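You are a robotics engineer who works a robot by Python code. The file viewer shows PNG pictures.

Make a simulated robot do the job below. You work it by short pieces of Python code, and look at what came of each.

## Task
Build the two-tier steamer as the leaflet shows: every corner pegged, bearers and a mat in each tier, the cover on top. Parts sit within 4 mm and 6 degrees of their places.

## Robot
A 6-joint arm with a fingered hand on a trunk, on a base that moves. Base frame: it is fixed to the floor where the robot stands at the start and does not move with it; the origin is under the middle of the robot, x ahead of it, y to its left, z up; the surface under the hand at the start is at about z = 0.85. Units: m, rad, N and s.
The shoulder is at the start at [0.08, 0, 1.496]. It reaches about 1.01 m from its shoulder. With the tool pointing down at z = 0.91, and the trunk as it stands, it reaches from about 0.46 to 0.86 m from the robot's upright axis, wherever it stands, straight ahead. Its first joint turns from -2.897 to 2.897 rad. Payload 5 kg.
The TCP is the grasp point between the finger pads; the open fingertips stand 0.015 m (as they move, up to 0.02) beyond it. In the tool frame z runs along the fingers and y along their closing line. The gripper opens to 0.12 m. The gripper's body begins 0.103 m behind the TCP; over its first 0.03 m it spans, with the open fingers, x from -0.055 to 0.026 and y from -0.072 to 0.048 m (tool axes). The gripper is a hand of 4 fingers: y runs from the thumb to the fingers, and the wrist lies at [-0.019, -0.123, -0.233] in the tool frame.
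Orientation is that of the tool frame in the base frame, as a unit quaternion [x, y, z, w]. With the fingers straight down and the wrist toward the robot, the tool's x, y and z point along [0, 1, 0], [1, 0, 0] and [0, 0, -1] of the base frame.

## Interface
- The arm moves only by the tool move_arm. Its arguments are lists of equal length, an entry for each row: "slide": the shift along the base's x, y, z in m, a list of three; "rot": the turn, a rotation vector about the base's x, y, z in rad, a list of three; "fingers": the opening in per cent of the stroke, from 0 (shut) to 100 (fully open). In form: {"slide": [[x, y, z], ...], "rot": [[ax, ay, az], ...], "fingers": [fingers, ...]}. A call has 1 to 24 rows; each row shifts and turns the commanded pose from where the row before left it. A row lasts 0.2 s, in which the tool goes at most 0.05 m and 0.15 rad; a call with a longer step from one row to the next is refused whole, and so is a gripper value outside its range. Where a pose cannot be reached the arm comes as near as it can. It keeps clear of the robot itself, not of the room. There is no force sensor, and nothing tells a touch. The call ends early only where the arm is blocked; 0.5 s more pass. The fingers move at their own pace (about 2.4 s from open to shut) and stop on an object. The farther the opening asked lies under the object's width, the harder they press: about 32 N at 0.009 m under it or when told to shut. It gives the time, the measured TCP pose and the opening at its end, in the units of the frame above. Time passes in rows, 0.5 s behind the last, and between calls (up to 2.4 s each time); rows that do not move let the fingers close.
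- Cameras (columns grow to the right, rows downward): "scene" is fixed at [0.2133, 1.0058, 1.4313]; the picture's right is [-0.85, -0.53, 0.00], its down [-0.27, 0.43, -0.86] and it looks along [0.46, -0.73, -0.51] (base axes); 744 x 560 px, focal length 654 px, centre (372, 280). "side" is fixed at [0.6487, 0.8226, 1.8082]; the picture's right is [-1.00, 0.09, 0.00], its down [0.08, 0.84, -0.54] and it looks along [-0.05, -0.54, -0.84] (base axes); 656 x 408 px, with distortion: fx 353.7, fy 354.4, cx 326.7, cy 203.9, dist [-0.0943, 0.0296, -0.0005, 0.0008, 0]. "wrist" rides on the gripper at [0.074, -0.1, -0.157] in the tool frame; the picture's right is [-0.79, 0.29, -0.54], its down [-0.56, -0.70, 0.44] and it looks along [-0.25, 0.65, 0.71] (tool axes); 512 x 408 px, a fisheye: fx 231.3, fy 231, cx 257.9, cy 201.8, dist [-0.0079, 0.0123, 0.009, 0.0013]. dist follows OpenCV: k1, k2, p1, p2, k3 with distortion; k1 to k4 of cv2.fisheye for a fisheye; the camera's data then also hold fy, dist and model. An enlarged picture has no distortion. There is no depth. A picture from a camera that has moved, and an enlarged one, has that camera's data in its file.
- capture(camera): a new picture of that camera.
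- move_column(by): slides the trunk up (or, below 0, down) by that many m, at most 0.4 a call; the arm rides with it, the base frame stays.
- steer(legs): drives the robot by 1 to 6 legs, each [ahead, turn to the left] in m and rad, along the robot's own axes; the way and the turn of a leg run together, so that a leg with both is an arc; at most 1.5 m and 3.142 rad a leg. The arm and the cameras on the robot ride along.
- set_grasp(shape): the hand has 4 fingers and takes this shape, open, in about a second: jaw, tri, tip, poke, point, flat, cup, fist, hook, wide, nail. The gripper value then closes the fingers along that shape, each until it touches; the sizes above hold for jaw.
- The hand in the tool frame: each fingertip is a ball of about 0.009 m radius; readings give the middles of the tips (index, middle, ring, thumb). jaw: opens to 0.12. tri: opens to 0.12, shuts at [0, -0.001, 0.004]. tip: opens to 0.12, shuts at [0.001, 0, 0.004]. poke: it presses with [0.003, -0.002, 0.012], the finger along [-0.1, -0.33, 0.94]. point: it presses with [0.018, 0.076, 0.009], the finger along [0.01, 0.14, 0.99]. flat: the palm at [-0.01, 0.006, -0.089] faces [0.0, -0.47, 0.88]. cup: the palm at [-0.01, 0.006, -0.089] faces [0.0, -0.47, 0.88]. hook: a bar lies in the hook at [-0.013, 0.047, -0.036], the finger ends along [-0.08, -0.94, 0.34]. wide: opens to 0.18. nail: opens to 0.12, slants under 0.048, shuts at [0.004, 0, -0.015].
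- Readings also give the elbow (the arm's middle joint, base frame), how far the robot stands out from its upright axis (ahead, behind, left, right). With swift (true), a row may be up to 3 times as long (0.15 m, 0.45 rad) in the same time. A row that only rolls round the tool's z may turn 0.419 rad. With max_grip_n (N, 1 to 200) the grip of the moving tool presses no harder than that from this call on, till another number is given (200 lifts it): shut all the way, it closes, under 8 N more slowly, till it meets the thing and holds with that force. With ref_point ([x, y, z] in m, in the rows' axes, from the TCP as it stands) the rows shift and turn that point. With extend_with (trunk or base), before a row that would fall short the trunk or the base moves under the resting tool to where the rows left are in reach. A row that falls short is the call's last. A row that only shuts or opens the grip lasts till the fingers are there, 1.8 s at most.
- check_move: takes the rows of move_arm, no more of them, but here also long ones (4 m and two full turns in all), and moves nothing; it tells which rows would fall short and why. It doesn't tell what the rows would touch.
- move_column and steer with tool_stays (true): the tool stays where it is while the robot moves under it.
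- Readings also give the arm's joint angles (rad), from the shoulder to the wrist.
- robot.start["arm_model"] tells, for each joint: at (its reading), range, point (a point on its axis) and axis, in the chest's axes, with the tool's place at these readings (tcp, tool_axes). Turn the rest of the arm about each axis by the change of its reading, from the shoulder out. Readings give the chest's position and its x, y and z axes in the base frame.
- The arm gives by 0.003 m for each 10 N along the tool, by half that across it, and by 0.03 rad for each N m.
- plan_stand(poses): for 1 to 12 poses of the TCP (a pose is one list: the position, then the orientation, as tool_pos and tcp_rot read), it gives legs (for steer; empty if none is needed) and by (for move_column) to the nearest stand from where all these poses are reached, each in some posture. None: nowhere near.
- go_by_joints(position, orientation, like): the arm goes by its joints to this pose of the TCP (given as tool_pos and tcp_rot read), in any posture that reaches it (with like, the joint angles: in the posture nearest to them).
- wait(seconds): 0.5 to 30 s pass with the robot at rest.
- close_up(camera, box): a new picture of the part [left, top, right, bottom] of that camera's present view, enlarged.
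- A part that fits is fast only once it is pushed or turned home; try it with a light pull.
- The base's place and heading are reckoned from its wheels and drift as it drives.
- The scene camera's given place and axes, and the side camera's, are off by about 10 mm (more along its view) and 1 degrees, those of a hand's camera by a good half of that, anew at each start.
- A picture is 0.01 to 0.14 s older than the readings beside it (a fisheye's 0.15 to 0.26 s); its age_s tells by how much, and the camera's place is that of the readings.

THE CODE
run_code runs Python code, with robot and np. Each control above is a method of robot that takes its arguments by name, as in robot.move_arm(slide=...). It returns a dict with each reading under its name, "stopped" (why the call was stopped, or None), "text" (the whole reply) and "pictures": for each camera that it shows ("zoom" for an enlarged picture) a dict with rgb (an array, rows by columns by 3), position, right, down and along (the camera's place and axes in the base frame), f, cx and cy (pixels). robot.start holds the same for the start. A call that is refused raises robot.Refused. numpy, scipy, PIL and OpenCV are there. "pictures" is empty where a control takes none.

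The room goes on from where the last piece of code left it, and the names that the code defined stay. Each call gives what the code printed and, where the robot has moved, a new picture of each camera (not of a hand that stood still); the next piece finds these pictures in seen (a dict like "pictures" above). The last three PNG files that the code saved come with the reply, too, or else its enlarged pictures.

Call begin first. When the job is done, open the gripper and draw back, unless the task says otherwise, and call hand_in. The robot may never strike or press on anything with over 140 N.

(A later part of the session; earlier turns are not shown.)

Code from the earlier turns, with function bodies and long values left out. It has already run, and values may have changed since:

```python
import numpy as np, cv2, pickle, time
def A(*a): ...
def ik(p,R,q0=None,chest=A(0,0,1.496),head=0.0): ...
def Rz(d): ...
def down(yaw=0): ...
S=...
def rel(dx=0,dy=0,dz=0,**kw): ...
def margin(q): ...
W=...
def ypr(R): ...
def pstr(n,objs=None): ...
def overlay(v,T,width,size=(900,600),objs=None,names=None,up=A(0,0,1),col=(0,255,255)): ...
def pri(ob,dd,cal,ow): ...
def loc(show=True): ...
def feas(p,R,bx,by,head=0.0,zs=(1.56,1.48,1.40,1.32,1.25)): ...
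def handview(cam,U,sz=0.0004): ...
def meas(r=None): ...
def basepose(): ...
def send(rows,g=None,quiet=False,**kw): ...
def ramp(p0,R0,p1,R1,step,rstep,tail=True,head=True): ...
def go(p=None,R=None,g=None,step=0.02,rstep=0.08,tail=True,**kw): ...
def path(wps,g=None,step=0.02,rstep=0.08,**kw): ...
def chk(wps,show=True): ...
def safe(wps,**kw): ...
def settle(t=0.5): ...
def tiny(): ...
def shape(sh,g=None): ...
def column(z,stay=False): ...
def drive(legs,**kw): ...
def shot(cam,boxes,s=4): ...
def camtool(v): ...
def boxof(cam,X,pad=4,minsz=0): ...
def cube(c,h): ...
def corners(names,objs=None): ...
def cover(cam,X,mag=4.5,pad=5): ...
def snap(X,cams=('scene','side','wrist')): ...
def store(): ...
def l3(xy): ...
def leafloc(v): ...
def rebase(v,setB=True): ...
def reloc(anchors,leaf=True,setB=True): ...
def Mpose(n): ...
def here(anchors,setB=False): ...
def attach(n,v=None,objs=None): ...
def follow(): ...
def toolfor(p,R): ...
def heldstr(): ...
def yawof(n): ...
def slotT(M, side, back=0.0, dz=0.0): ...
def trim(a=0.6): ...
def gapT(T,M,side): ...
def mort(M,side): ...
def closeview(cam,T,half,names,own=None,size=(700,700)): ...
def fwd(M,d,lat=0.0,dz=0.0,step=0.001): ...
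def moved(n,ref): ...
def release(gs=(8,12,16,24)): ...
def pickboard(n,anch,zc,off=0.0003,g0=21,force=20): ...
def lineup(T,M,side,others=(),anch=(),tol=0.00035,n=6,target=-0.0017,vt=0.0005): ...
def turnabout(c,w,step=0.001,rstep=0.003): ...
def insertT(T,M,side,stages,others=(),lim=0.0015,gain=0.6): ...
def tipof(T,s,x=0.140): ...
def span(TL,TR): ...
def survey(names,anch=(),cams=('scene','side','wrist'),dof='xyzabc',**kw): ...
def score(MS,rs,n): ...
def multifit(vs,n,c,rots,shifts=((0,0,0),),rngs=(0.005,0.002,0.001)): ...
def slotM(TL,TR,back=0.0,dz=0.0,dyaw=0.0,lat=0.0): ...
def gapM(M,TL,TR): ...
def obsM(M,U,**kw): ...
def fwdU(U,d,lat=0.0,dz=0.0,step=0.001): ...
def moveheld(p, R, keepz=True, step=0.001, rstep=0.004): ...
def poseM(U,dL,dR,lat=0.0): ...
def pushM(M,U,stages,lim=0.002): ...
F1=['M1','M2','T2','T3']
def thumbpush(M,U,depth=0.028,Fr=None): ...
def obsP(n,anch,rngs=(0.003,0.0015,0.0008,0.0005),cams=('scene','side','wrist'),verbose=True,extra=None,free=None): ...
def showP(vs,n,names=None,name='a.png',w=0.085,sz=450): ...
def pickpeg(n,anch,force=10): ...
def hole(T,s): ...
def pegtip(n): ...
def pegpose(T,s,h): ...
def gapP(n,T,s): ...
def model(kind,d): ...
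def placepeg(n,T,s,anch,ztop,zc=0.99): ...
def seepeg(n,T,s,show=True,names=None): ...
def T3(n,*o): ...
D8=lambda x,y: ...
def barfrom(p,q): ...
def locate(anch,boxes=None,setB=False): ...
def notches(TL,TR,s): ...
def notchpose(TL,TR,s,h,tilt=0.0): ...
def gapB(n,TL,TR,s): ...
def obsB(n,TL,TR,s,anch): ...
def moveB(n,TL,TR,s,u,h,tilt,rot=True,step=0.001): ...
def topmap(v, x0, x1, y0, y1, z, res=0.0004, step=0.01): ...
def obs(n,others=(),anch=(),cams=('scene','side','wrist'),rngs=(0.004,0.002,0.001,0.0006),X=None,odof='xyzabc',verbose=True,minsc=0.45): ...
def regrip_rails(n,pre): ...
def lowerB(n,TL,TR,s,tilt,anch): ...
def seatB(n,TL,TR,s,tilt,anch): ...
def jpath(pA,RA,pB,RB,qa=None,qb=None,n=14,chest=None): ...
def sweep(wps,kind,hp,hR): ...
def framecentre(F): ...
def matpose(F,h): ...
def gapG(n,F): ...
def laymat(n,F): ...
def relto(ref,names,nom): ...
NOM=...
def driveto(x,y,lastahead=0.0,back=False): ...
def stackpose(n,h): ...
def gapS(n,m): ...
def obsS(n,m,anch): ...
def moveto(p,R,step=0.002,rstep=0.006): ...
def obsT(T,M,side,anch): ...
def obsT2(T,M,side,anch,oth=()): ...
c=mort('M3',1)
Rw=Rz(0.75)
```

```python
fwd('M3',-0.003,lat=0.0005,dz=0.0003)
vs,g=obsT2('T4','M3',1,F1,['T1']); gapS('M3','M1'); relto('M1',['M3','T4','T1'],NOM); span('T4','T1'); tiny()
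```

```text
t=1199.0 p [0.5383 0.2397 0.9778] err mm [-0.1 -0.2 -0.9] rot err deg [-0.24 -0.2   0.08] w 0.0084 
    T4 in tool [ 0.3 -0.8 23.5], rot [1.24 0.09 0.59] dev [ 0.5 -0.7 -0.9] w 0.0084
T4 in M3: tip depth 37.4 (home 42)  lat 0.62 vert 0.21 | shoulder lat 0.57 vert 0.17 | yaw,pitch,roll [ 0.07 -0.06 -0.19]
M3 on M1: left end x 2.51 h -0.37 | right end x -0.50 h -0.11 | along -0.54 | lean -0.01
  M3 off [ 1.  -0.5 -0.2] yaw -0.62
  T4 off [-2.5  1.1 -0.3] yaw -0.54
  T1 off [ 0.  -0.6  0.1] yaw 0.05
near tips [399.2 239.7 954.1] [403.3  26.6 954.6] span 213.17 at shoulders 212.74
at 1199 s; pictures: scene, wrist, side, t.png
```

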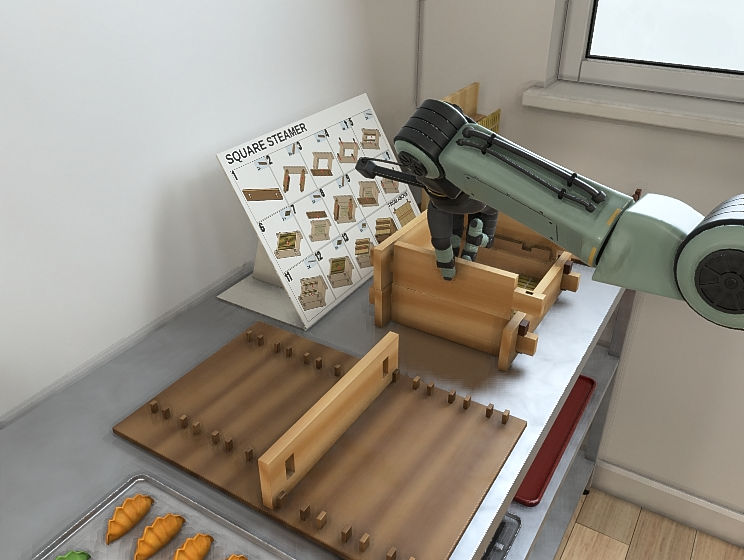

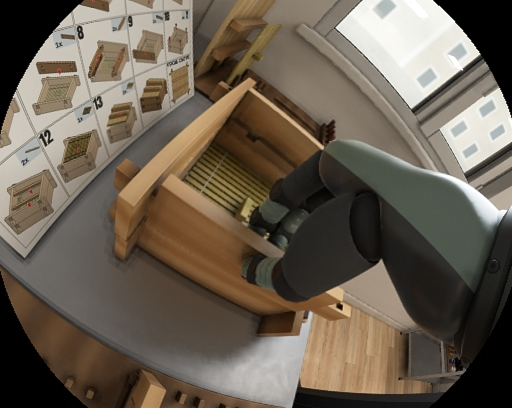

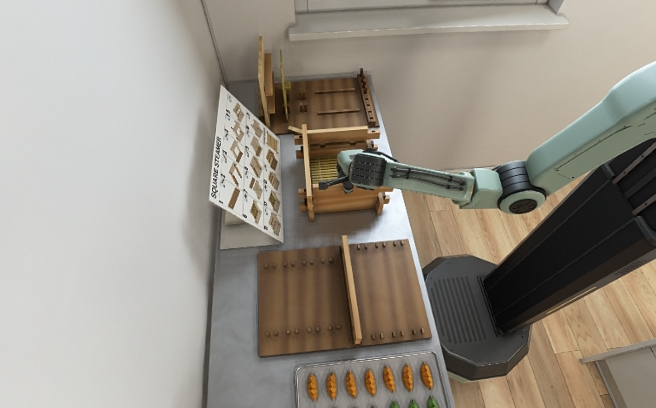

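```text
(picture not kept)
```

```python
go(S.p+A(0.0030,-0.0016,0),Rz(0.4)@S.R,step=0.001,rstep=0.003,tail=False)
vs,g=obsT2('T4','M3',1,F1,['T1']); gapS('M3','M1'); relto('M1',['M3','T4','T1'],NOM); span('T4','T1'); tiny()
```

```text
t=1200.5 p [0.541  0.2382 0.9779] err mm [-0.5 -0.1 -0.8] rot err deg [-0.12 -0.08 -0.32] w 0.0084 
    T4 in tool [ 0.1 -1.1 23.6], rot [ 2.05 -0.01  0.  ] dev [ 0.6 -1.1 -0.4] w 0.0084
T4 in M3: tip depth 40.3 (home 42)  lat 0.39 vert 0.08 | shoulder lat -0.13 vert 0.14 | yaw,pitch,roll [0.7  0.08 0.72]
M3 on M1: left end x 2.47 h -0.36 | right end x -0.52 h -0.05 | along -0.52 | lean 0.06
  M3 off [ 1.  -0.5 -0.2] yaw -0.61
  T4 off [ 0.4 -0.7  0.1] yaw 0.09
  T1 off [ 0.2 -0.8 -0. ] yaw -0.01
near tips [402.1 236.4 955. ] [403.4  26.5 954.7] span 209.86 at shoulders 209.94
at 1201 s; pictures: scene, wrist, side, t.png
```

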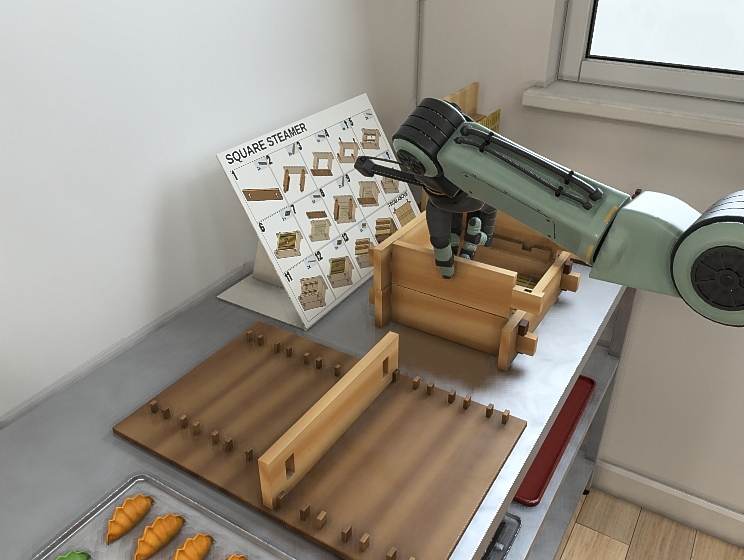

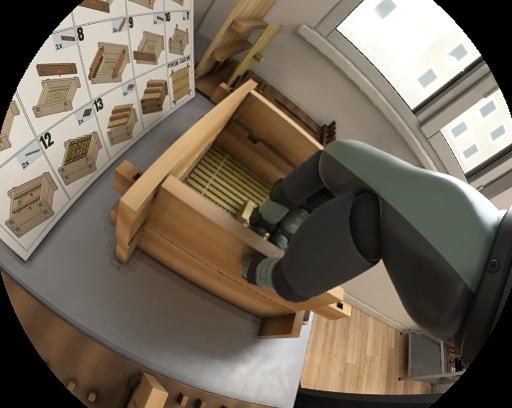

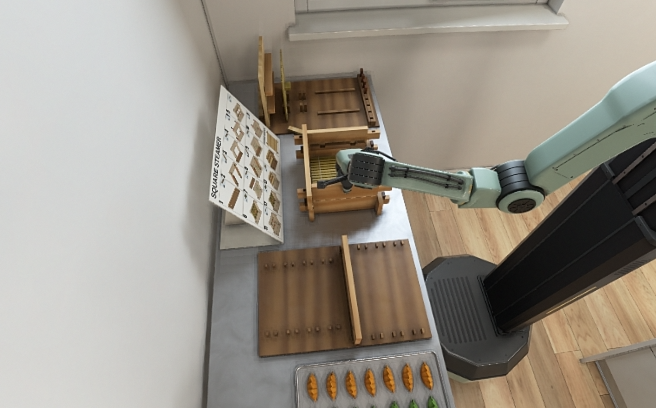

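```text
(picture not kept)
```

```python
release()
rel(dz=0.03,step=0.003); rel(dz=0.04,step=0.01)
vs=survey(['M3','T1','T4'],anch=F1)
gapS('M3','M1'); gapT('T1','M3',-1); gapT('T4','M3',1); relto('M1',['M3','T1','T4'],NOM); span('T4','T1'); store(); tiny()
```

```text
open 0.0279 [[0.0109, 0.0241, 0.0052], [-0.0109, 0.0228, 0.0051], [-0.0327, -0.0081, -0.0655], [0.0003, -0.0238, 0.0028]]
 t=1207.5 p [0.5405 0.2364 1.0076] err mm [-1.  -1.9 -1.1] rot err deg [-0.12 -0.2  -0.32] w 0.0279 
 t=1209.8 p [0.5416 0.2361 1.047 ] err mm [ 0.1 -2.2 -1.7] rot err deg [-0.12 -0.08 -0.21] w 0.0279 
M3 p(mm) [648.5 133.4 954.3] ypr [89.8   0.06  0.06] | sc:95/111 si:146/179 wr:139/159 | sd [0.  0.1 0.1 1.1 1.4 0.4]
T1 p(mm) [543.2  27.6 954.4] ypr [ 0.5  -0.02  0.3 ] | sc:89/101 si:81/128 wr:76/139 | sd [0.1 0.3 0.2 4.1 1.5 2.1]
T4 p(mm) [542.2 237.9 954.2] ypr [-179.55   -0.01   -0.11] | sc:156/179 si:153/188 wr:144/163 | sd [0.1 0.1 0.1 1.7 0.9 0.7]
own 2 [-0.11  0.1  -0.05] [ 0.75  0.33 -0.42]
true-cmd [ 0.75 -2.19 -1.48] [-0.26  0.05 -0.23]
M3 on M1: left end x 2.47 h -0.45 | right end x -0.54 h -0.18 | along -0.72 | lean 0.06
T1 in M3: tip depth 42.1 (home 42)  lat 0.50 vert 0.17 | shoulder lat -0.01 vert 0.11 | yaw,pitch,roll [ 0.69 -0.09  0.35]
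T4 in M3: tip depth 40.4 (home 42)  lat 0.67 vert 0.03 | shoulder lat 0.20 vert -0.01 | yaw,pitch,roll [ 0.65 -0.05  0.16]
  M3 off [ 1.  -0.7 -0.3] yaw -0.62
  T1 off [-0.  -0.7 -0.1] yaw 0.08
  T4 off [ 0.5 -0.5 -0.4] yaw 0.03
near tips [402.2 236.8 954.2] [403.2  26.4 954.4] span 210.40 at shoulders 210.37
at 1210 s; pictures: scene, wrist, side, t.png
```

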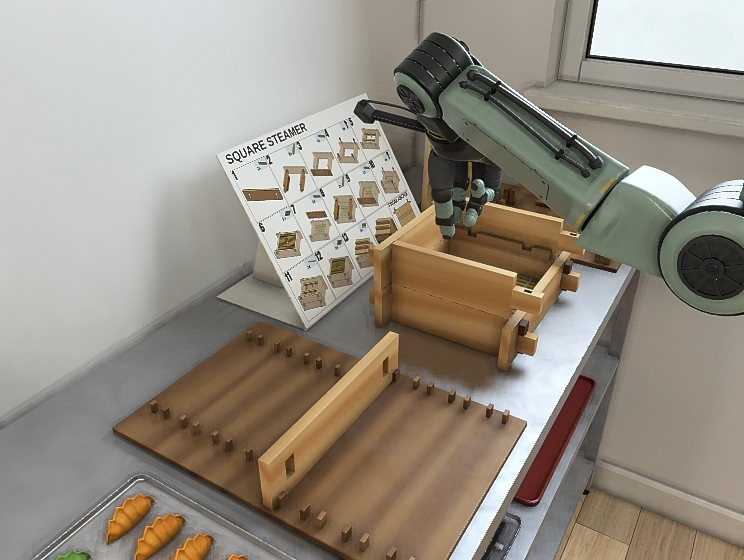

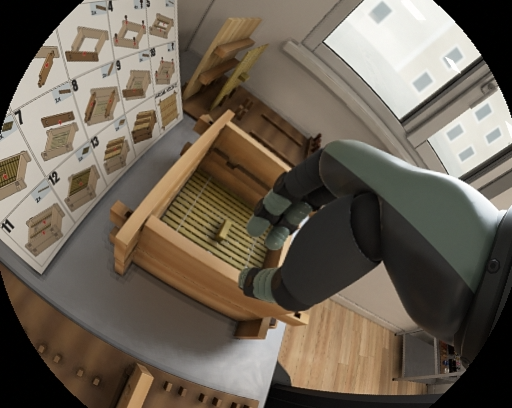

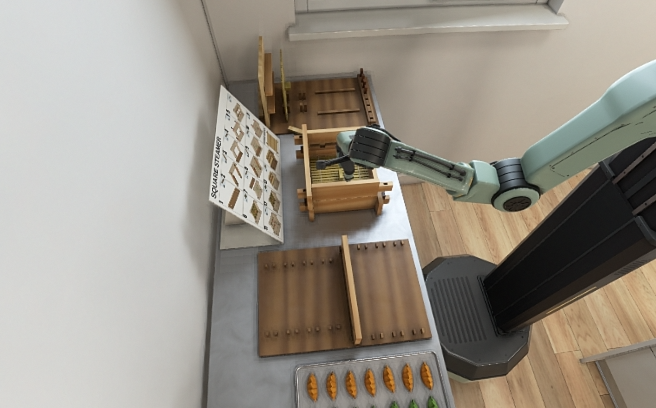

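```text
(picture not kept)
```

```python
safe([((0.54,0.33,1.06),down(-45)),((0.55,0.44,1.04),down(0))])
vs=survey(['M4'],anch=['T2','T4','M2'],dof='xyc')
vs=pickboard('M4',['T2','T4','M2'],1.47); store(); tiny()
```

```text
t=1216.3 p [0.548  0.4411 1.0392] err mm [-2.   1.1 -0.8] rot err deg [0.16 0.32 0.43] w 0.0279 
M4 p(mm) [558.5 513.  894.1] ypr [90.61 -0.   -0.02] | sc:195/205 si:107/121 wr:163/182 | sd [0.  0.1 0.4]
own 2 [-0.05  0.08  0.11] [ 0.24  0.31 -0.65]
true-cmd [-0.96  1.12  0.19] [0.07 0.29 0.48]
column 1.475 t=1219.3 p [0.5473 0.4408 1.041 ] err mm [-1.7 -0.3  0.8] rot err deg [ 0.09  0.04 -0.05] w 0.0264 
 t=1222.2 p [0.5587 0.5123 0.96  ] err mm [ 0.2 -0.7  0.9] rot err deg [ 0.24  0.08 -0.17] w 0.0264 
true-cmd [ 0.23 -0.35  0.8 ] [ 0.28  0.09 -0.1 ]
every row is in reach
 t=1225.6 p [0.5563 0.5127 0.9186] err mm [-2.5 -0.3 -0.5] rot err deg [-0.24 -0.08 -0.17] w 0.0264 
 t=1226.9 p [0.5561 0.5129 0.9187] err mm [-2.7 -0.1 -0.4] rot err deg [-0.24 -0.08 -0.17] w 0.0095 
0.009 [[0.0114, 0.0111, 0.0036], [-0.0108, 0.0124, 0.0051], [-0.0335, -0.0083, -0.0721], [0.0001, -0.0148, 0.0031]]
 t=1229.9 p [0.5572 0.5131 0.9434] err mm [-1.6  0.2 -0.7] rot err deg [-0.24 -0.08 -0.17] w 0.0087 
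 t=1232.7 p [0.5582 0.5125 1.0125] err mm [-0.6 -0.5 -1.6] rot err deg [-0.24 -0.08 -0.17] w 0.0081 
M4 p(mm) [557.7 513.2 988.5] ypr [89.42  0.69  0.52] | sc:168/194 si:87/95 wr:163/183 | sd [0.1 0.1 0.1 0.9 1.4 0.4]
own 2 [-0.02 -0.    0.03] [-0.26 -0.62 -0.55]
M4 in tool [ 0.4 -1.1 24.3], rot [ 0.76 -0.53  1.07] | true-cmd [-0.16 -0.1  -1.32] [-0.15 -0.23 -0.12]
at 1233 s; pictures: scene, wrist, side, t.png
```

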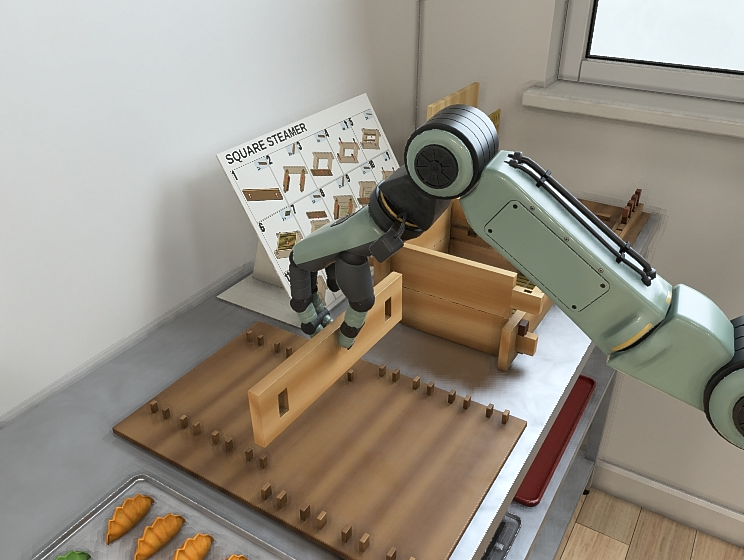

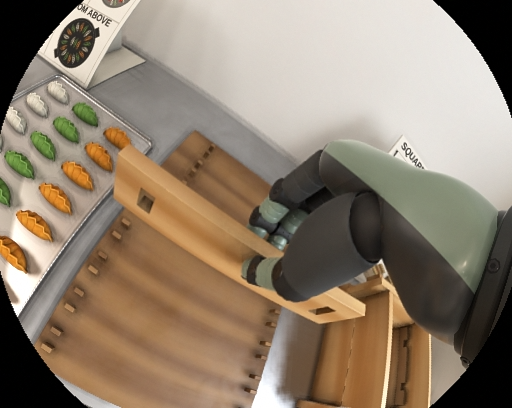

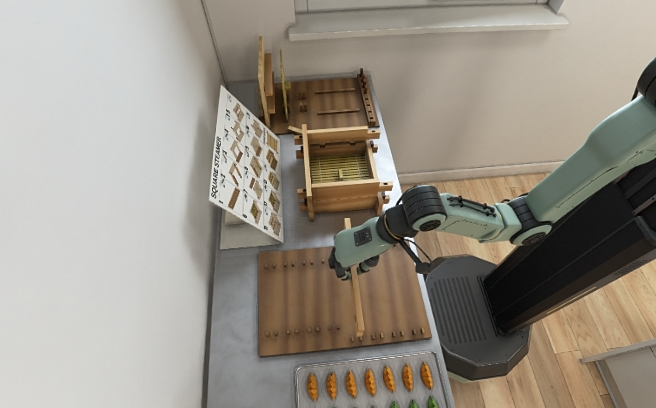

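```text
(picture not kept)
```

```python
U=['T4','T1','M3']
p,R=poseM(U,-0.016,-0.016); tp,tR=toolfor(p,R); print(tp,ypr(tR),ypr(R))
c,h=basepose()
for zc in (1.40,1.45,1.50,1.555):
    for P in ((0.55,0.45,1.07),(0.47,0.25,1.07),(tp[0],tp[1],1.07),tuple(tp),tuple(tp+A(0.058,0,0))):
        q,e=ik(A(*P),tR,A(0,0.3,0,1.4,0,-1.3,0),A(c[0],c[1],zc),h)
        print(zc,np.round(P,3),np.round(q,2),'%.4f'%e,'%.2f'%margin(q))
```

```text
[0.3805 0.1308 0.9786] [ 91.3425  -0.5251 179.2312] [90.2711  0.      0.    ]
1.4 [0.55 0.45 1.07] [ 0.05  0.36  0.    2.22  0.05 -1.92 -0.03] 0.0000 0.08
1.4 [0.47 0.25 1.07] [ 0.61  0.34  0.    2.26  0.42 -2.01 -0.33] 0.0006 0.00
1.4 [0.381 0.131 1.07 ] [ 1.    0.34  0.    2.19  0.64 -2.01 -0.57] 0.0186 0.00
1.4 [0.381 0.131 0.979] [ 0.99  0.22  0.    2.09  0.58 -1.87 -0.71] 0.0000 0.14
1.4 [0.439 0.131 0.979] [ 0.88  0.29  0.    1.98  0.52 -1.79 -0.65] 0.0000 0.22
1.45 [0.55 0.45 1.07] [ 0.05  0.27  0.    2.17  0.05 -1.78 -0.04] 0.0000 0.23
1.45 [0.47 0.25 1.07] [ 0.61  0.24  0.    2.21  0.39 -1.87 -0.39] 0.0000 0.14
1.45 [0.381 0.131 1.07 ] [ 0.99  0.28  0.    2.14  0.6  -1.97 -0.63] 0.0000 0.04
1.45 [0.381 0.131 0.979] [ 0.99  0.15  0.    2.01  0.56 -1.74 -0.79] 0.0000 0.26
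1.45 [0.439 0.131 0.979] [ 0.88  0.23  0.    1.9   0.51 -1.67 -0.72] 0.0000 0.34
1.5 [0.55 0.45 1.07] [ 0.05  0.18  0.    2.1   0.05 -1.63 -0.04] 0.0000 0.38
1.5 [0.47 0.25 1.07] [ 0.61  0.16  0.    2.14  0.38 -1.73 -0.45] 0.0000 0.28
1.5 [0.381 0.131 1.07 ] [ 0.99  0.2   0.    2.08  0.57 -1.84 -0.72] 0.0000 0.16
1.5 [0.381 0.131 0.979] [ 0.99  0.1   0.    1.91  0.55 -1.62 -0.86] 0.0000 0.39
1.5 [0.439 0.131 0.979] [ 0.88  0.18  0.    1.81  0.5  -1.55 -0.79] 0.0000 0.46
1.555 [0.55 0.45 1.07] [ 0.05  0.11  0.    2.01  0.05 -1.47 -0.05] 0.0000 0.54
1.555 [0.47 0.25 1.07] [ 0.61  0.08  0.    2.05  0.37 -1.58 -0.51] 0.0000 0.43
1.555 [0.381 0.131 1.07 ] [ 0.99  0.14  0.    1.98  0.55 -1.71 -0.81] 0.0000 0.30
1.555 [0.381 0.131 0.979] [ 0.99  0.07  0.    1.79  0.55 -1.48 -0.95] 0.0000 0.52
1.555 [0.439 0.131 0.979] [ 0.88  0.15  0.    1.68  0.51 -1.41 -0.86] 0.0000 0.60
at 1233 s; pictures: none, as the robot has not moved
```

```python
column(1.555,stay=True)
wps=[((0.555,0.48,1.07),tR),((0.46,0.25,1.07),tR),((tp[0]-0.004,tp[1],1.07),tR)]
assert chk(wps+[(tp,tR)])
safe(wps,step=0.015)
go(A(tp[0]-0.004,tp[1],tp[2]+0.01),tR,step=0.008); go(tp-A(0.002,0,0),tR,step=0.002)
def obsM2(M,U,anch=F1):
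    vs=obs(M,U,anch=anch,odof='xyzabc',verbose=False); print('   ',heldstr(),'dev',np.round(S.dev[0]*1000,1),'w',S.last['grip_width']); return vs,gapM(M,U[0],U[1])
def obsM3(M,U,anch=F1):
    vs=obs(M,U,anch=anch,odof='xyc',verbose=False); print('   ',heldstr(),'dev',np.round(S.dev[0]*1000,1),'w',S.last['grip_width']); return vs,gapM(M,U[0],U[1])
vs,g=obsM3('M4',U); span('T4','T1')
```

```text
column 1.550 t=1235.0 p [0.5589 0.5122 1.0123] err mm [ 0.1 -0.8 -1.8] rot err deg [-0.24 -0.08 -0.17] w 0.0074 
every row is in reach
 t=1243.5 p [0.3737 0.1292 1.0694] err mm [-2.8 -1.6 -0.6] rot err deg [-0.3   0.03  0.23] w 0.0079 
 t=1246.9 p [0.3746 0.1302 0.9865] err mm [-1.9 -0.6 -2.1] rot err deg [-0.21 -0.05  0.23] w 0.0079 
 t=1248.5 p [0.3775 0.1301 0.9765] err mm [-1.  -0.7 -2.1] rot err deg [-0.3   0.03  0.23] w 0.0079 
    M4 in tool [ 0.3 -1.1 24.2], rot [ 0.08 -1.96  2.2 ] dev [-1.1 -1.7 -1.6] w 0.0079
M4 on tenons: L depth -17.4 lat 2.59 vert 4.32 | R depth -20.9 lat 2.21 vert -1.87 | ypr [-0.67 -0.73 -1.72]
near tips [402.2 236.9 954.2] [403.2  26.4 954.4] span 210.50 at shoulders 210.45
at 1249 s; pictures: scene, wrist, side, 2934_zoom.png, 2935_zoom.png, 2936_zoom.png
```

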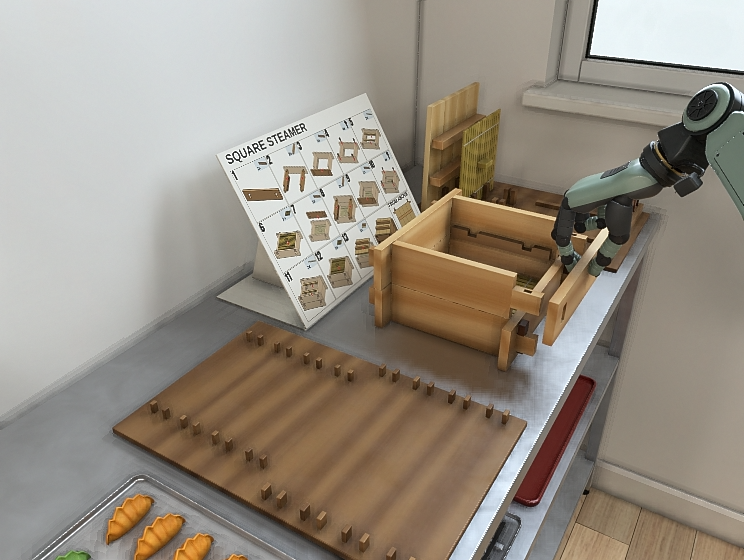

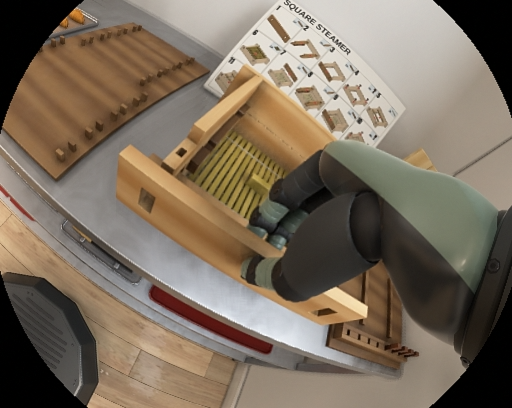

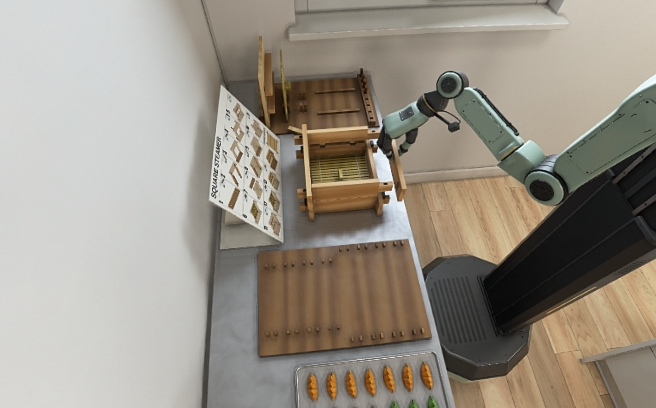

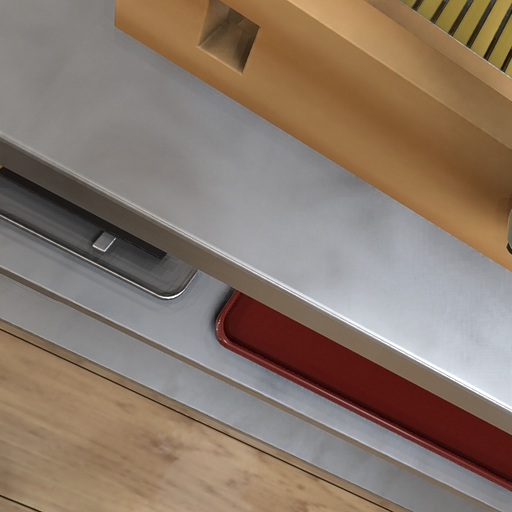

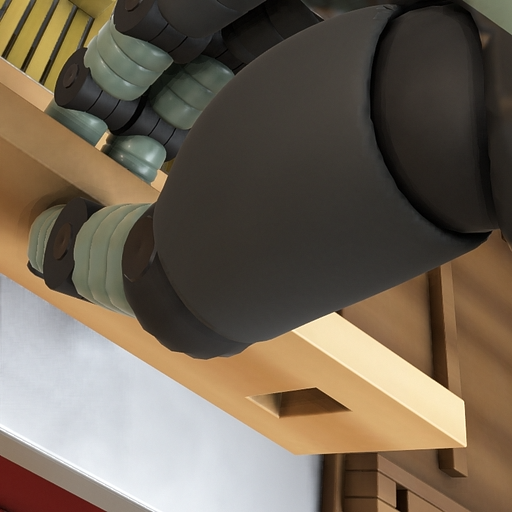

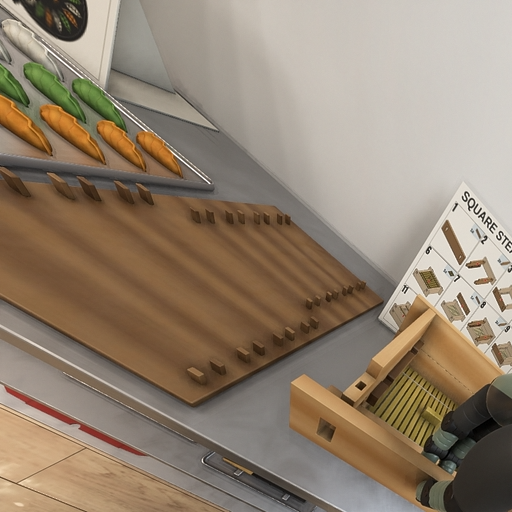

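```python
def Mtarget(dL,dR,lat=0.0,dz=0.0):
    p,R=poseM(U,dL,dR,lat); return p+A(0,0,dz),R
moveto(*Mtarget(-0.008,-0.015),step=0.001,rstep=0.003)
vs,g=obsM3('M4',U)
moveto(*Mtarget(-0.004,-0.011),step=0.001,rstep=0.003)
vs,g=obsM3('M4',U); tiny()
```

```text
M4 in tool [ 0.2 -1.1 24.2], rot [ 0.06 -2.    2.19] dev [-1.4 -0.3 -1.5] w 0.0079
M4 on tenons: L depth -8.1 lat -0.46 vert -0.67 | R depth -15.4 lat -0.90 vert 0.31 | ypr [-1.71 -0.03  0.22]
    M4 in tool [ 0.4 -1.1 24.1], rot [-0.18 -1.53  2.19] dev [-0.3 -0.5 -1.2] w 0.0084
M4 on tenons: L depth -2.7 lat 0.79 vert -1.14 | R depth -9.9 lat 0.37 vert 0.17 | ypr [-1.69 -0.51  0.33]
at 1254 s; pictures: scene, wrist, side, t.png
```

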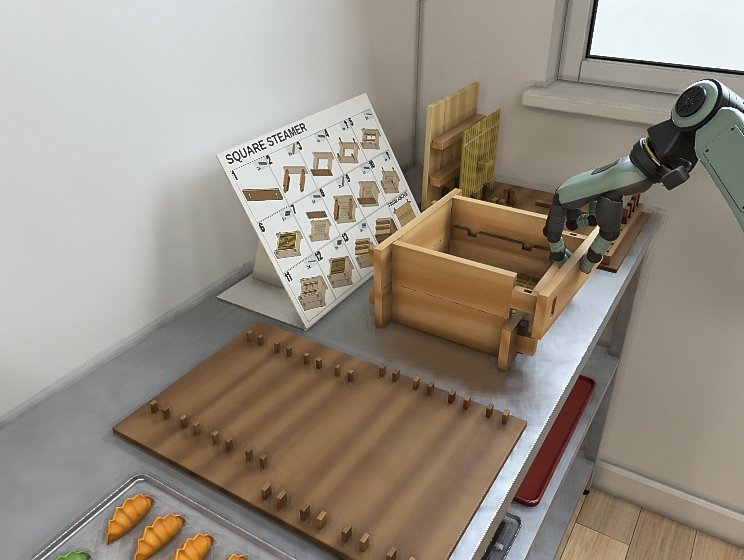

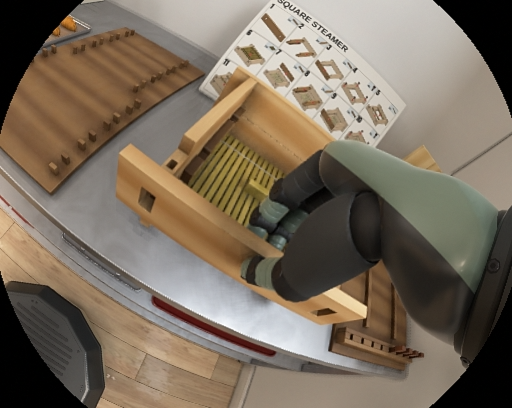

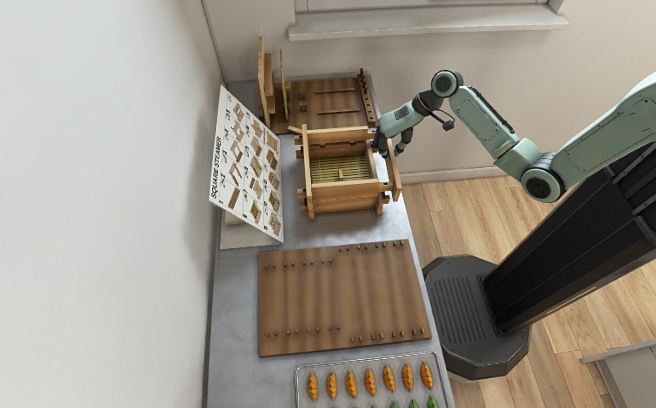

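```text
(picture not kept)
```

```python
def servoM(i,g,target=-0.0018,n=6,tl=0.00035,tv=0.0005,gain=0.6):
    for k in range(n):
        d,lat,ver=g[i]
        if abs(lat)<tl and abs(ver)<tv and d>target-0.0012: return True,g
        fwdU(U,float(0.7*(target-d)),lat=float(gain*lat),dz=float(gain*ver))
        vs,g=obsM3('M4',U)
    d,lat,ver=g[i]
    return (abs(lat)<tl and abs(ver)<tv and d>target-0.0012),g
def tryM(i,g,to=0.0015):
    ref={n:list(W[n]) for n in U}
    fwdU(U,float(to-g[i][0]),lat=float(0.5*g[i][1]),dz=float(0.5*g[i][2])); vs,g=obsM3('M4',U)
    print('   moved',{n:round(moved(n,ref[n])*1000,1) for n in U}); return g
ok,g=servoM(0,g); print(ok)
if ok: g=tryM(0,g)
tiny()
```

```text
M4 in tool [ 0.5 -1.1 24.1], rot [-0.19 -1.54  2.2 ] dev [-1.4 -0.4 -1.5] w 0.0084
M4 on tenons: L depth -3.2 lat 0.18 vert -0.07 | R depth -10.4 lat -0.22 vert 1.15 | ypr [-1.71 -0.51  0.3 ]
    M4 in tool [ 0.5 -1.  24.1], rot [-0.18 -1.54  2.2 ] dev [-2.3 -0.5 -1.5] w 0.0084
M4 on tenons: L depth -3.1 lat 0.20 vert -0.08 | R depth -10.4 lat -0.19 vert 1.16 | ypr [-1.7  -0.51  0.31]
    M4 in tool [ 0.5 -1.1 24.1], rot [-0.18 -1.53  2.2 ] dev [-1.  -0.6 -0.9] w 0.0084
M4 on tenons: L depth -0.9 lat 0.06 vert -0.65 | R depth -8.2 lat -0.30 vert 0.59 | ypr [-1.69 -0.49  0.31]
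    M4 in tool [ 0.5 -1.1 24.1], rot [-0.18 -1.55  2.2 ] dev [-1.5 -0.4 -1. ] w 0.0084
M4 on tenons: L depth -2.1 lat -0.13 vert -0.10 | R depth -9.4 lat -0.53 vert 1.20 | ypr [-1.71 -0.51  0.32]
True
    M4 in tool [ 0.4 -1.1 24.1], rot [-0.19 -1.52  2.19] dev [-1.3 -0.8 -0.9] w 0.0084
M4 on tenons: L depth 1.7 lat 0.20 vert -0.22 | R depth -5.5 lat -0.15 vert 1.05 | ypr [-1.69 -0.5   0.31]
   moved {'T4': np.float64(0.0), 'T1': np.float64(0.1), 'M3': np.float64(0.1)}
at 1260 s; pictures: scene, wrist, side, t.png
```

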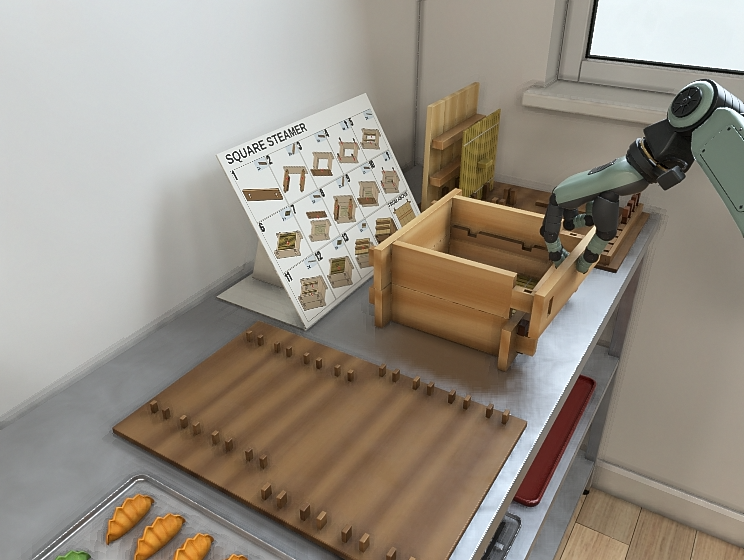

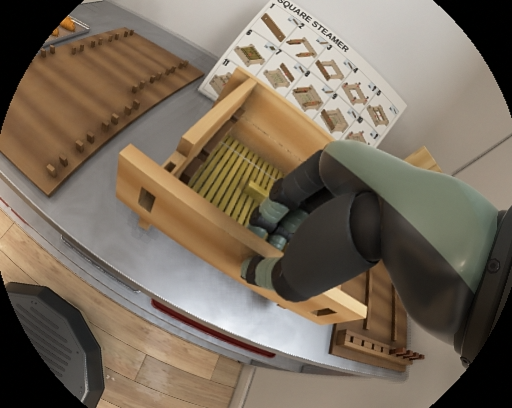

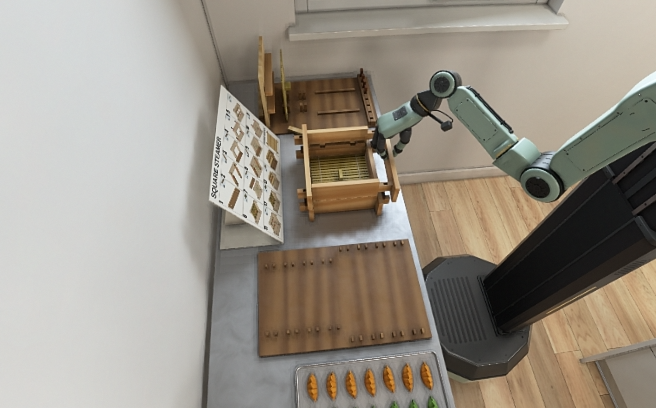

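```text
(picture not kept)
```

```python
ok,g=servoM(1,g,tv=0.0006); print(ok)
if ok: g=tryM(1,g)
span('T4','T1'); relto('M1',['M3','T1','T4'],NOM); tiny()
```

```text
M4 in tool [ 0.4 -1.1 24.1], rot [-0.14 -1.25  1.93] dev [-0.1 -1.5 -1.9] w 0.0084
M4 on tenons: L depth 5.0 lat 0.10 vert -0.19 | R depth -1.3 lat 0.47 vert 1.93 | ypr [-1.43 -0.45  0.54]
    M4 in tool [ 0.3 -1.1 24.1], rot [-0.21 -1.88  2.31] dev [-1.1 -1.8 -1.7] w 0.0084
M4 on tenons: L depth 4.5 lat 0.18 vert -0.50 | R depth -3.3 lat 0.68 vert -0.55 | ypr [-1.83 -0.54 -0.04]
    M4 in tool [ 0.4 -1.1 24.1], rot [-0.16 -1.81  2.2 ] dev [-0.9 -1.1 -1.4] w 0.0084
M4 on tenons: L depth 5.4 lat -0.38 vert -0.52 | R depth -1.9 lat -0.46 vert -0.35 | ypr [-1.69 -0.46  0.01]
    M4 in tool [ 0.4 -1.1 24.1], rot [-0.18 -1.56  2.22] dev [-0.8 -1.  -1.7] w 0.0084
M4 on tenons: L depth 5.6 lat -0.29 vert -0.46 | R depth -1.7 lat -0.35 vert 0.67 | ypr [-1.72 -0.49  0.28]
    M4 in tool [ 0.4 -1.  24.2], rot [ 0.07 -2.07  3.47] dev [-0.7 -1.  -1.5] w 0.0083
M4 on tenons: L depth 8.1 lat -0.05 vert -0.07 | R depth -3.9 lat -0.00 vert -0.75 | ypr [-2.96 -0.24 -0.22]
    M4 in tool [ 0.4 -1.  24.2], rot [ 0.08 -2.14  3.44] dev [-1.2 -0.6 -0.6] w 0.0083
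M4 on tenons: L depth 8.9 lat -0.28 vert -0.41 | R depth -3.0 lat -0.37 vert -1.44 | ypr [-2.94 -0.24 -0.32]
False
near tips [402.2 236.6 954.2] [403.3  26.3 954.4] span 210.32 at shoulders 210.30
  M3 off [ 1.  -0.6 -0.3] yaw -0.60
  T1 off [ 0.1 -0.8 -0.1] yaw 0.10
  T4 off [ 0.5 -0.5 -0.4] yaw 0.07
at 1267 s; pictures: scene, wrist, side, t.png
```

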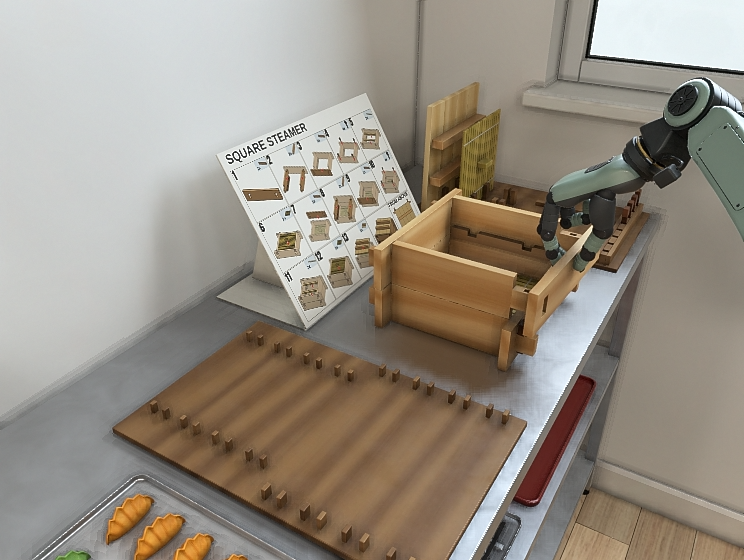

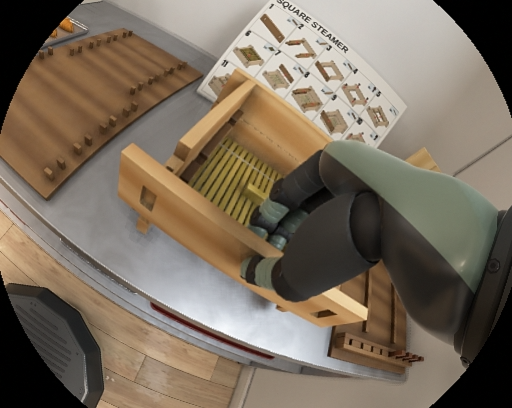

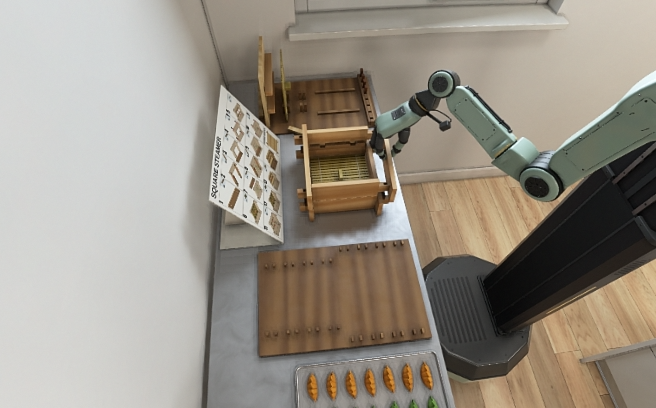

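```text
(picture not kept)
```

```python
go(S.p+A(-0.0008,-0.0002,-0.0007),Rz(1.0)@S.R,step=0.001,rstep=0.003,tail=False,quiet=True)
vs,g=obsM3('M4',U)
ok,g=servoM(1,g,tv=0.0005,tl=0.0004,gain=0.45,n=5); print(ok)
if ok: g=tryM(1,g)
span('T4','T1'); relto('M1',['M3','T1','T4'],NOM); tiny()
```

```text
M4 in tool [ 0.3 -1.  24.1], rot [ 0.11 -2.04  3.23] dev [ 0.1 -0.8 -0.7] w 0.0083
M4 on tenons: L depth 7.2 lat 0.00 vert 0.19 | R depth -0.2 lat -0.13 vert -0.40 | ypr [-1.73 -0.19 -0.2 ]
True
    M4 in tool [ 0.4 -1.  24.1], rot [ 0.14 -1.73  3.16] dev [-0.6 -1.4 -1.2] w 0.0083
M4 on tenons: L depth 8.2 lat 0.12 vert 0.23 | R depth 1.0 lat 0.29 vert 0.93 | ypr [-1.64 -0.14  0.14]
   moved {'T4': np.float64(0.4), 'T1': np.float64(0.0), 'M3': np.float64(0.0)}
near tips [402.2 236.2 954.2] [403.3  26.3 954.4] span 209.91 at shoulders 209.94
  M3 off [ 1.  -0.5 -0.3] yaw -0.60
  T1 off [ 0.1 -0.8 -0.1] yaw 0.10
  T4 off [ 0.5 -0.8 -0.4] yaw 0.14
at 1270 s; pictures: scene, wrist, side, t.png
```

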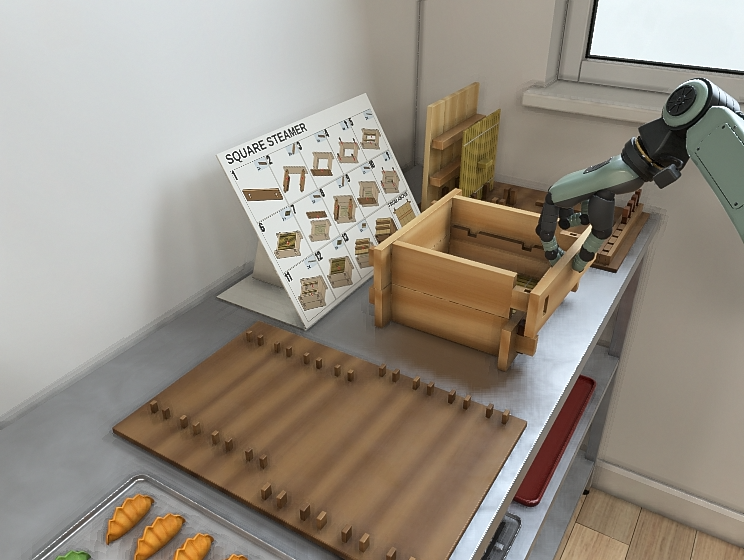

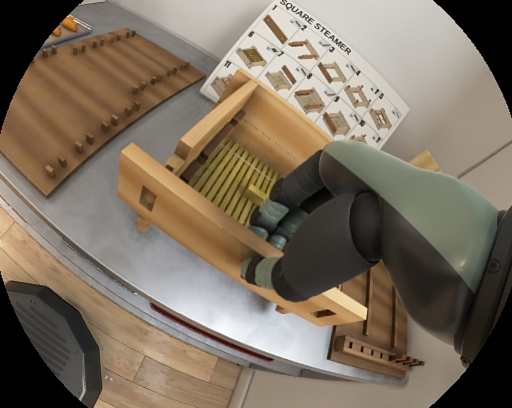

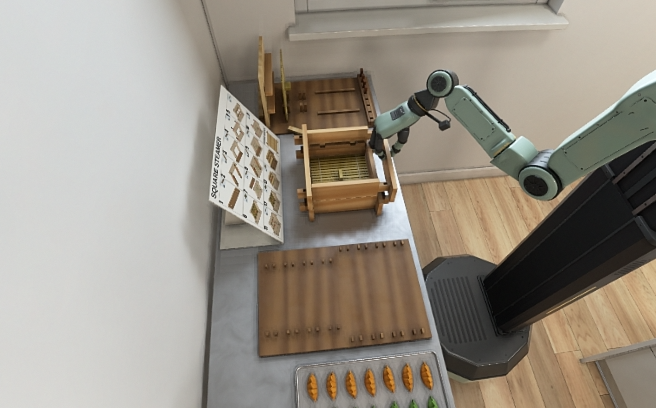

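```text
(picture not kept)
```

```python
ref={n:list(W[n]) for n in U}
go(S.p+A(0.0012,0.0002,0.0005),Rz(0.7)@S.R,step=0.001,rstep=0.003,tail=False,quiet=True)
vs,g=obsM3('M4',U); print('   moved',{n:round(moved(n,ref[n])*1000,1) for n in U}); tiny()
```

```text
M4 in tool [ 0.3 -1.  24.1], rot [ 0.14 -1.94  3.34] dev [-1.2 -1.6 -1.4] w 0.0083
M4 on tenons: L depth 8.1 lat 0.17 vert 0.23 | R depth 2.1 lat 0.38 vert 0.29 | ypr [-1.33 -0.16 -0.03]
   moved {'T4': np.float64(0.1), 'T1': np.float64(0.1), 'M3': np.float64(0.1)}
at 1272 s; pictures: scene, wrist, side, t.png
```

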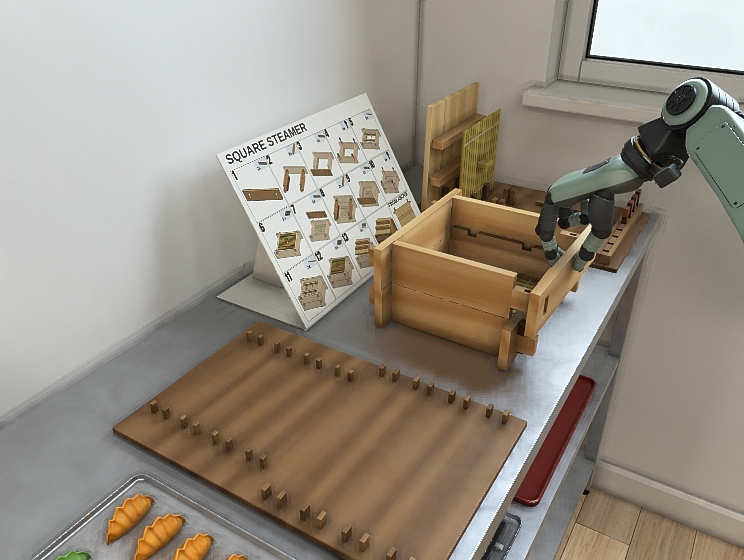

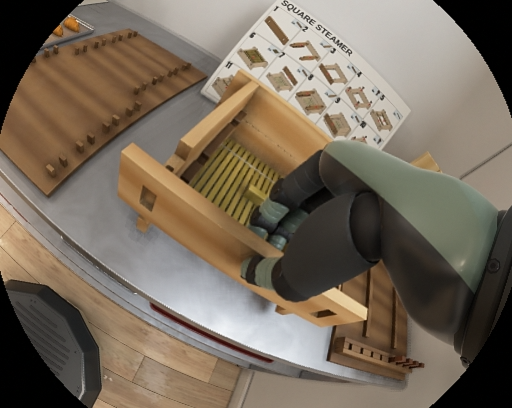

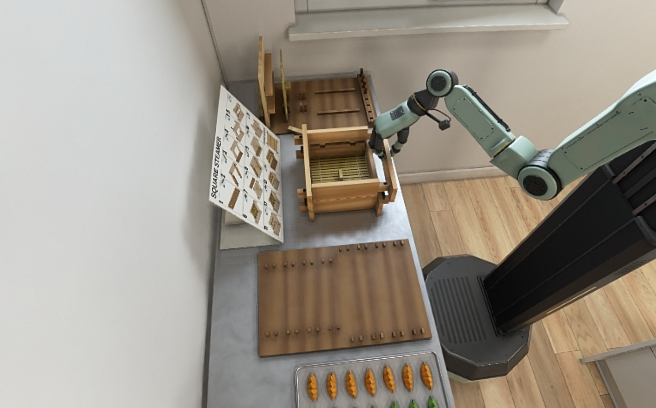

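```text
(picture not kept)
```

```python
def stepM(g,to,vb=0.0,lim=0.001):
    ref={n:list(W[n]) for n in U}
    dL,dR=g[0][0],g[1][0]; dy=np.degrees((dL-dR)/0.21)*0.7
    lat=0.5*(g[0][1]+g[1][1])/2; dz=0.6*((g[0][2]+g[1][2])/2+vb)
    Rw=Rz(dy) if abs(dy)>0.25 else np.eye(3)
    go(S.p+Rz(0.45)@A(to-(dL+dR)/2,lat,dz),Rw@S.R,step=0.001,rstep=0.003,tail=False,quiet=True)
    vs,g=obsM3('M4',U); m={n:round(float(moved(n,ref[n]))*1000,1) for n in U}; print('   moved',m)
    return g,max(m.values())<lim*1000
for to in (0.008,0.012,0.017,0.022):
    g,ok=stepM(g,to)
    if not ok: break
relto('M1',['M3','T1','T4'],NOM); gapS('M4','M2'); tiny()
```

```text
M4 in tool [ 0.3 -1.  24.1], rot [ 0.18 -2.01  3.32] dev [-1.1 -1.  -1.1] w 0.0083
M4 on tenons: L depth 9.2 lat -0.32 vert -0.02 | R depth 7.0 lat -0.41 vert -0.39 | ypr [-0.31 -0.14 -0.15]
   moved {'T4': 0.2, 'T1': 0.1, 'M3': 0.0}
    M4 in tool [-0.7 -1.4 24. ], rot [ 0.84 -1.87  1.3 ] dev [-1.5 -0.8 -1.5] w 0.0089
M4 on tenons: L depth 7.8 lat -0.22 vert 0.17 | R depth 14.5 lat 0.02 vert 0.39 | ypr [2.19 0.51 0.01]
   moved {'T4': 1.0, 'T1': 0.7, 'M3': 0.0}
  M3 off [ 1.  -0.6 -0.3] yaw -0.59
  T1 off [ 0.4 -0.9 -0.1] yaw 0.27
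  T4 off [ 0.5 -1.1 -0.4] yaw 0.35
M4 on M2: left end x -34.59 h -0.36 | right end x -25.34 h -0.42 | along -1.91 | lean 0.51
at 1276 s; pictures: scene, wrist, side, t.png
```

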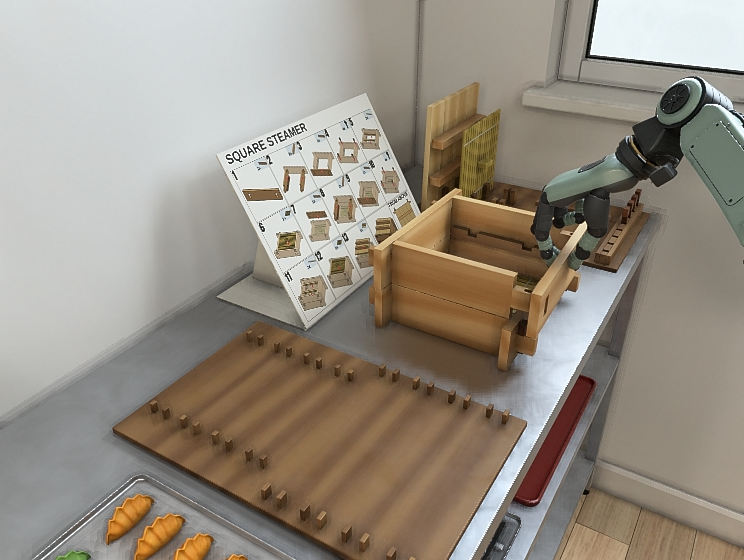

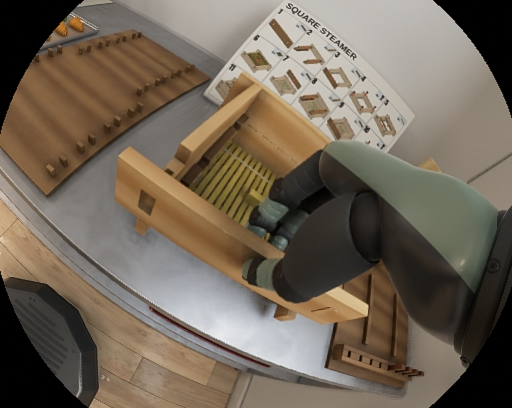

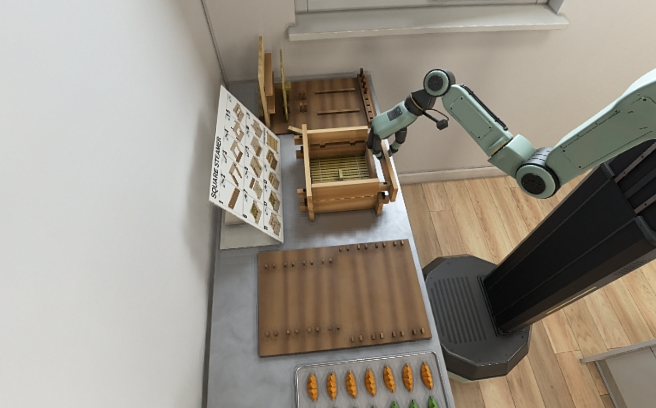

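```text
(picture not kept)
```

```python
def stepM(g,to,vb=0.0,lim=0.0013,lb=0.0):
    ref={n:list(W[n]) for n in U}
    dL,dR=g[0][0],g[1][0]; dy=np.degrees((dL-dR)/0.21)*0.7
    lat=0.5*(g[0][1]+g[1][1])/2+lb; dz=0.6*((g[0][2]+g[1][2])/2+vb)
    Rw=Rz(dy) if abs(dy)>0.25 else np.eye(3)
    go(S.p+Rz(0.45)@A(to-(dL+dR)/2,lat,dz),Rw@S.R,step=0.001,rstep=0.003,tail=False,quiet=True)
    vs,g=obsM3('M4',U); m={n:round(float(moved(n,ref[n]))*1000,1) for n in U}; print('   moved',m); gapS('M4','M2')
    return g,max(m.values())<lim*1000
for to in (0.014,0.018,0.022):
    g,ok=stepM(g,to,vb=0.0003,lb=0.0003)
    if not ok: break
relto('M1',['M3','T1','T4'],NOM); tiny()
```

```text
M4 in tool [-0.7 -1.1 24.4], rot [ 0.68 -1.74  1.85] dev [-1.1 -2.  -1.3] w 0.0082
M4 on tenons: L depth 14.0 lat 0.30 vert -0.45 | R depth 15.6 lat 0.39 vert 0.52 | ypr [0.72 0.41 0.21]
   moved {'T4': 0.3, 'T1': 0.6, 'M3': 0.1}
M4 on M2: left end x -27.40 h 0.37 | right end x -25.34 h -0.67 | along -2.58 | lean 0.41
    M4 in tool [-0.7 -1.  24.6], rot [ 0.65 -1.94  2.56] dev [-0.4 -1.5 -1.2] w 0.0083
M4 on tenons: L depth 20.1 lat -0.45 vert -0.15 | R depth 17.3 lat -0.37 vert 0.14 | ypr [-0.54  0.42  0.03]
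   moved {'T4': 0.2, 'T1': 0.2, 'M3': 0.2}
M4 on M2: left end x -20.35 h -0.04 | right end x -24.44 h -0.17 | along -1.75 | lean 0.42
    M4 in tool [-1.1 -1.1 24.4], rot [ 0.72 -1.81  3.03] dev [-1.2 -1.4 -1.5] w 0.0083
M4 on tenons: L depth 22.4 lat -0.07 vert -0.41 | R depth 19.8 lat 0.25 vert 0.15 | ypr [-0.45  0.48  0.1 ]
   moved {'T4': 0.2, 'T1': 0.4, 'M3': 0.2}
M4 on M2: left end x -18.22 h 0.27 | right end x -21.85 h -0.23 | along -1.91 | lean 0.48
  M3 off [ 1.1 -0.5 -0.3] yaw -0.54
  T1 off [ 0.1 -0.9 -0.1] yaw 0.25
  T4 off [ 0.6 -1.  -0.4] yaw 0.37
at 1281 s; pictures: scene, wrist, side, t.png
```

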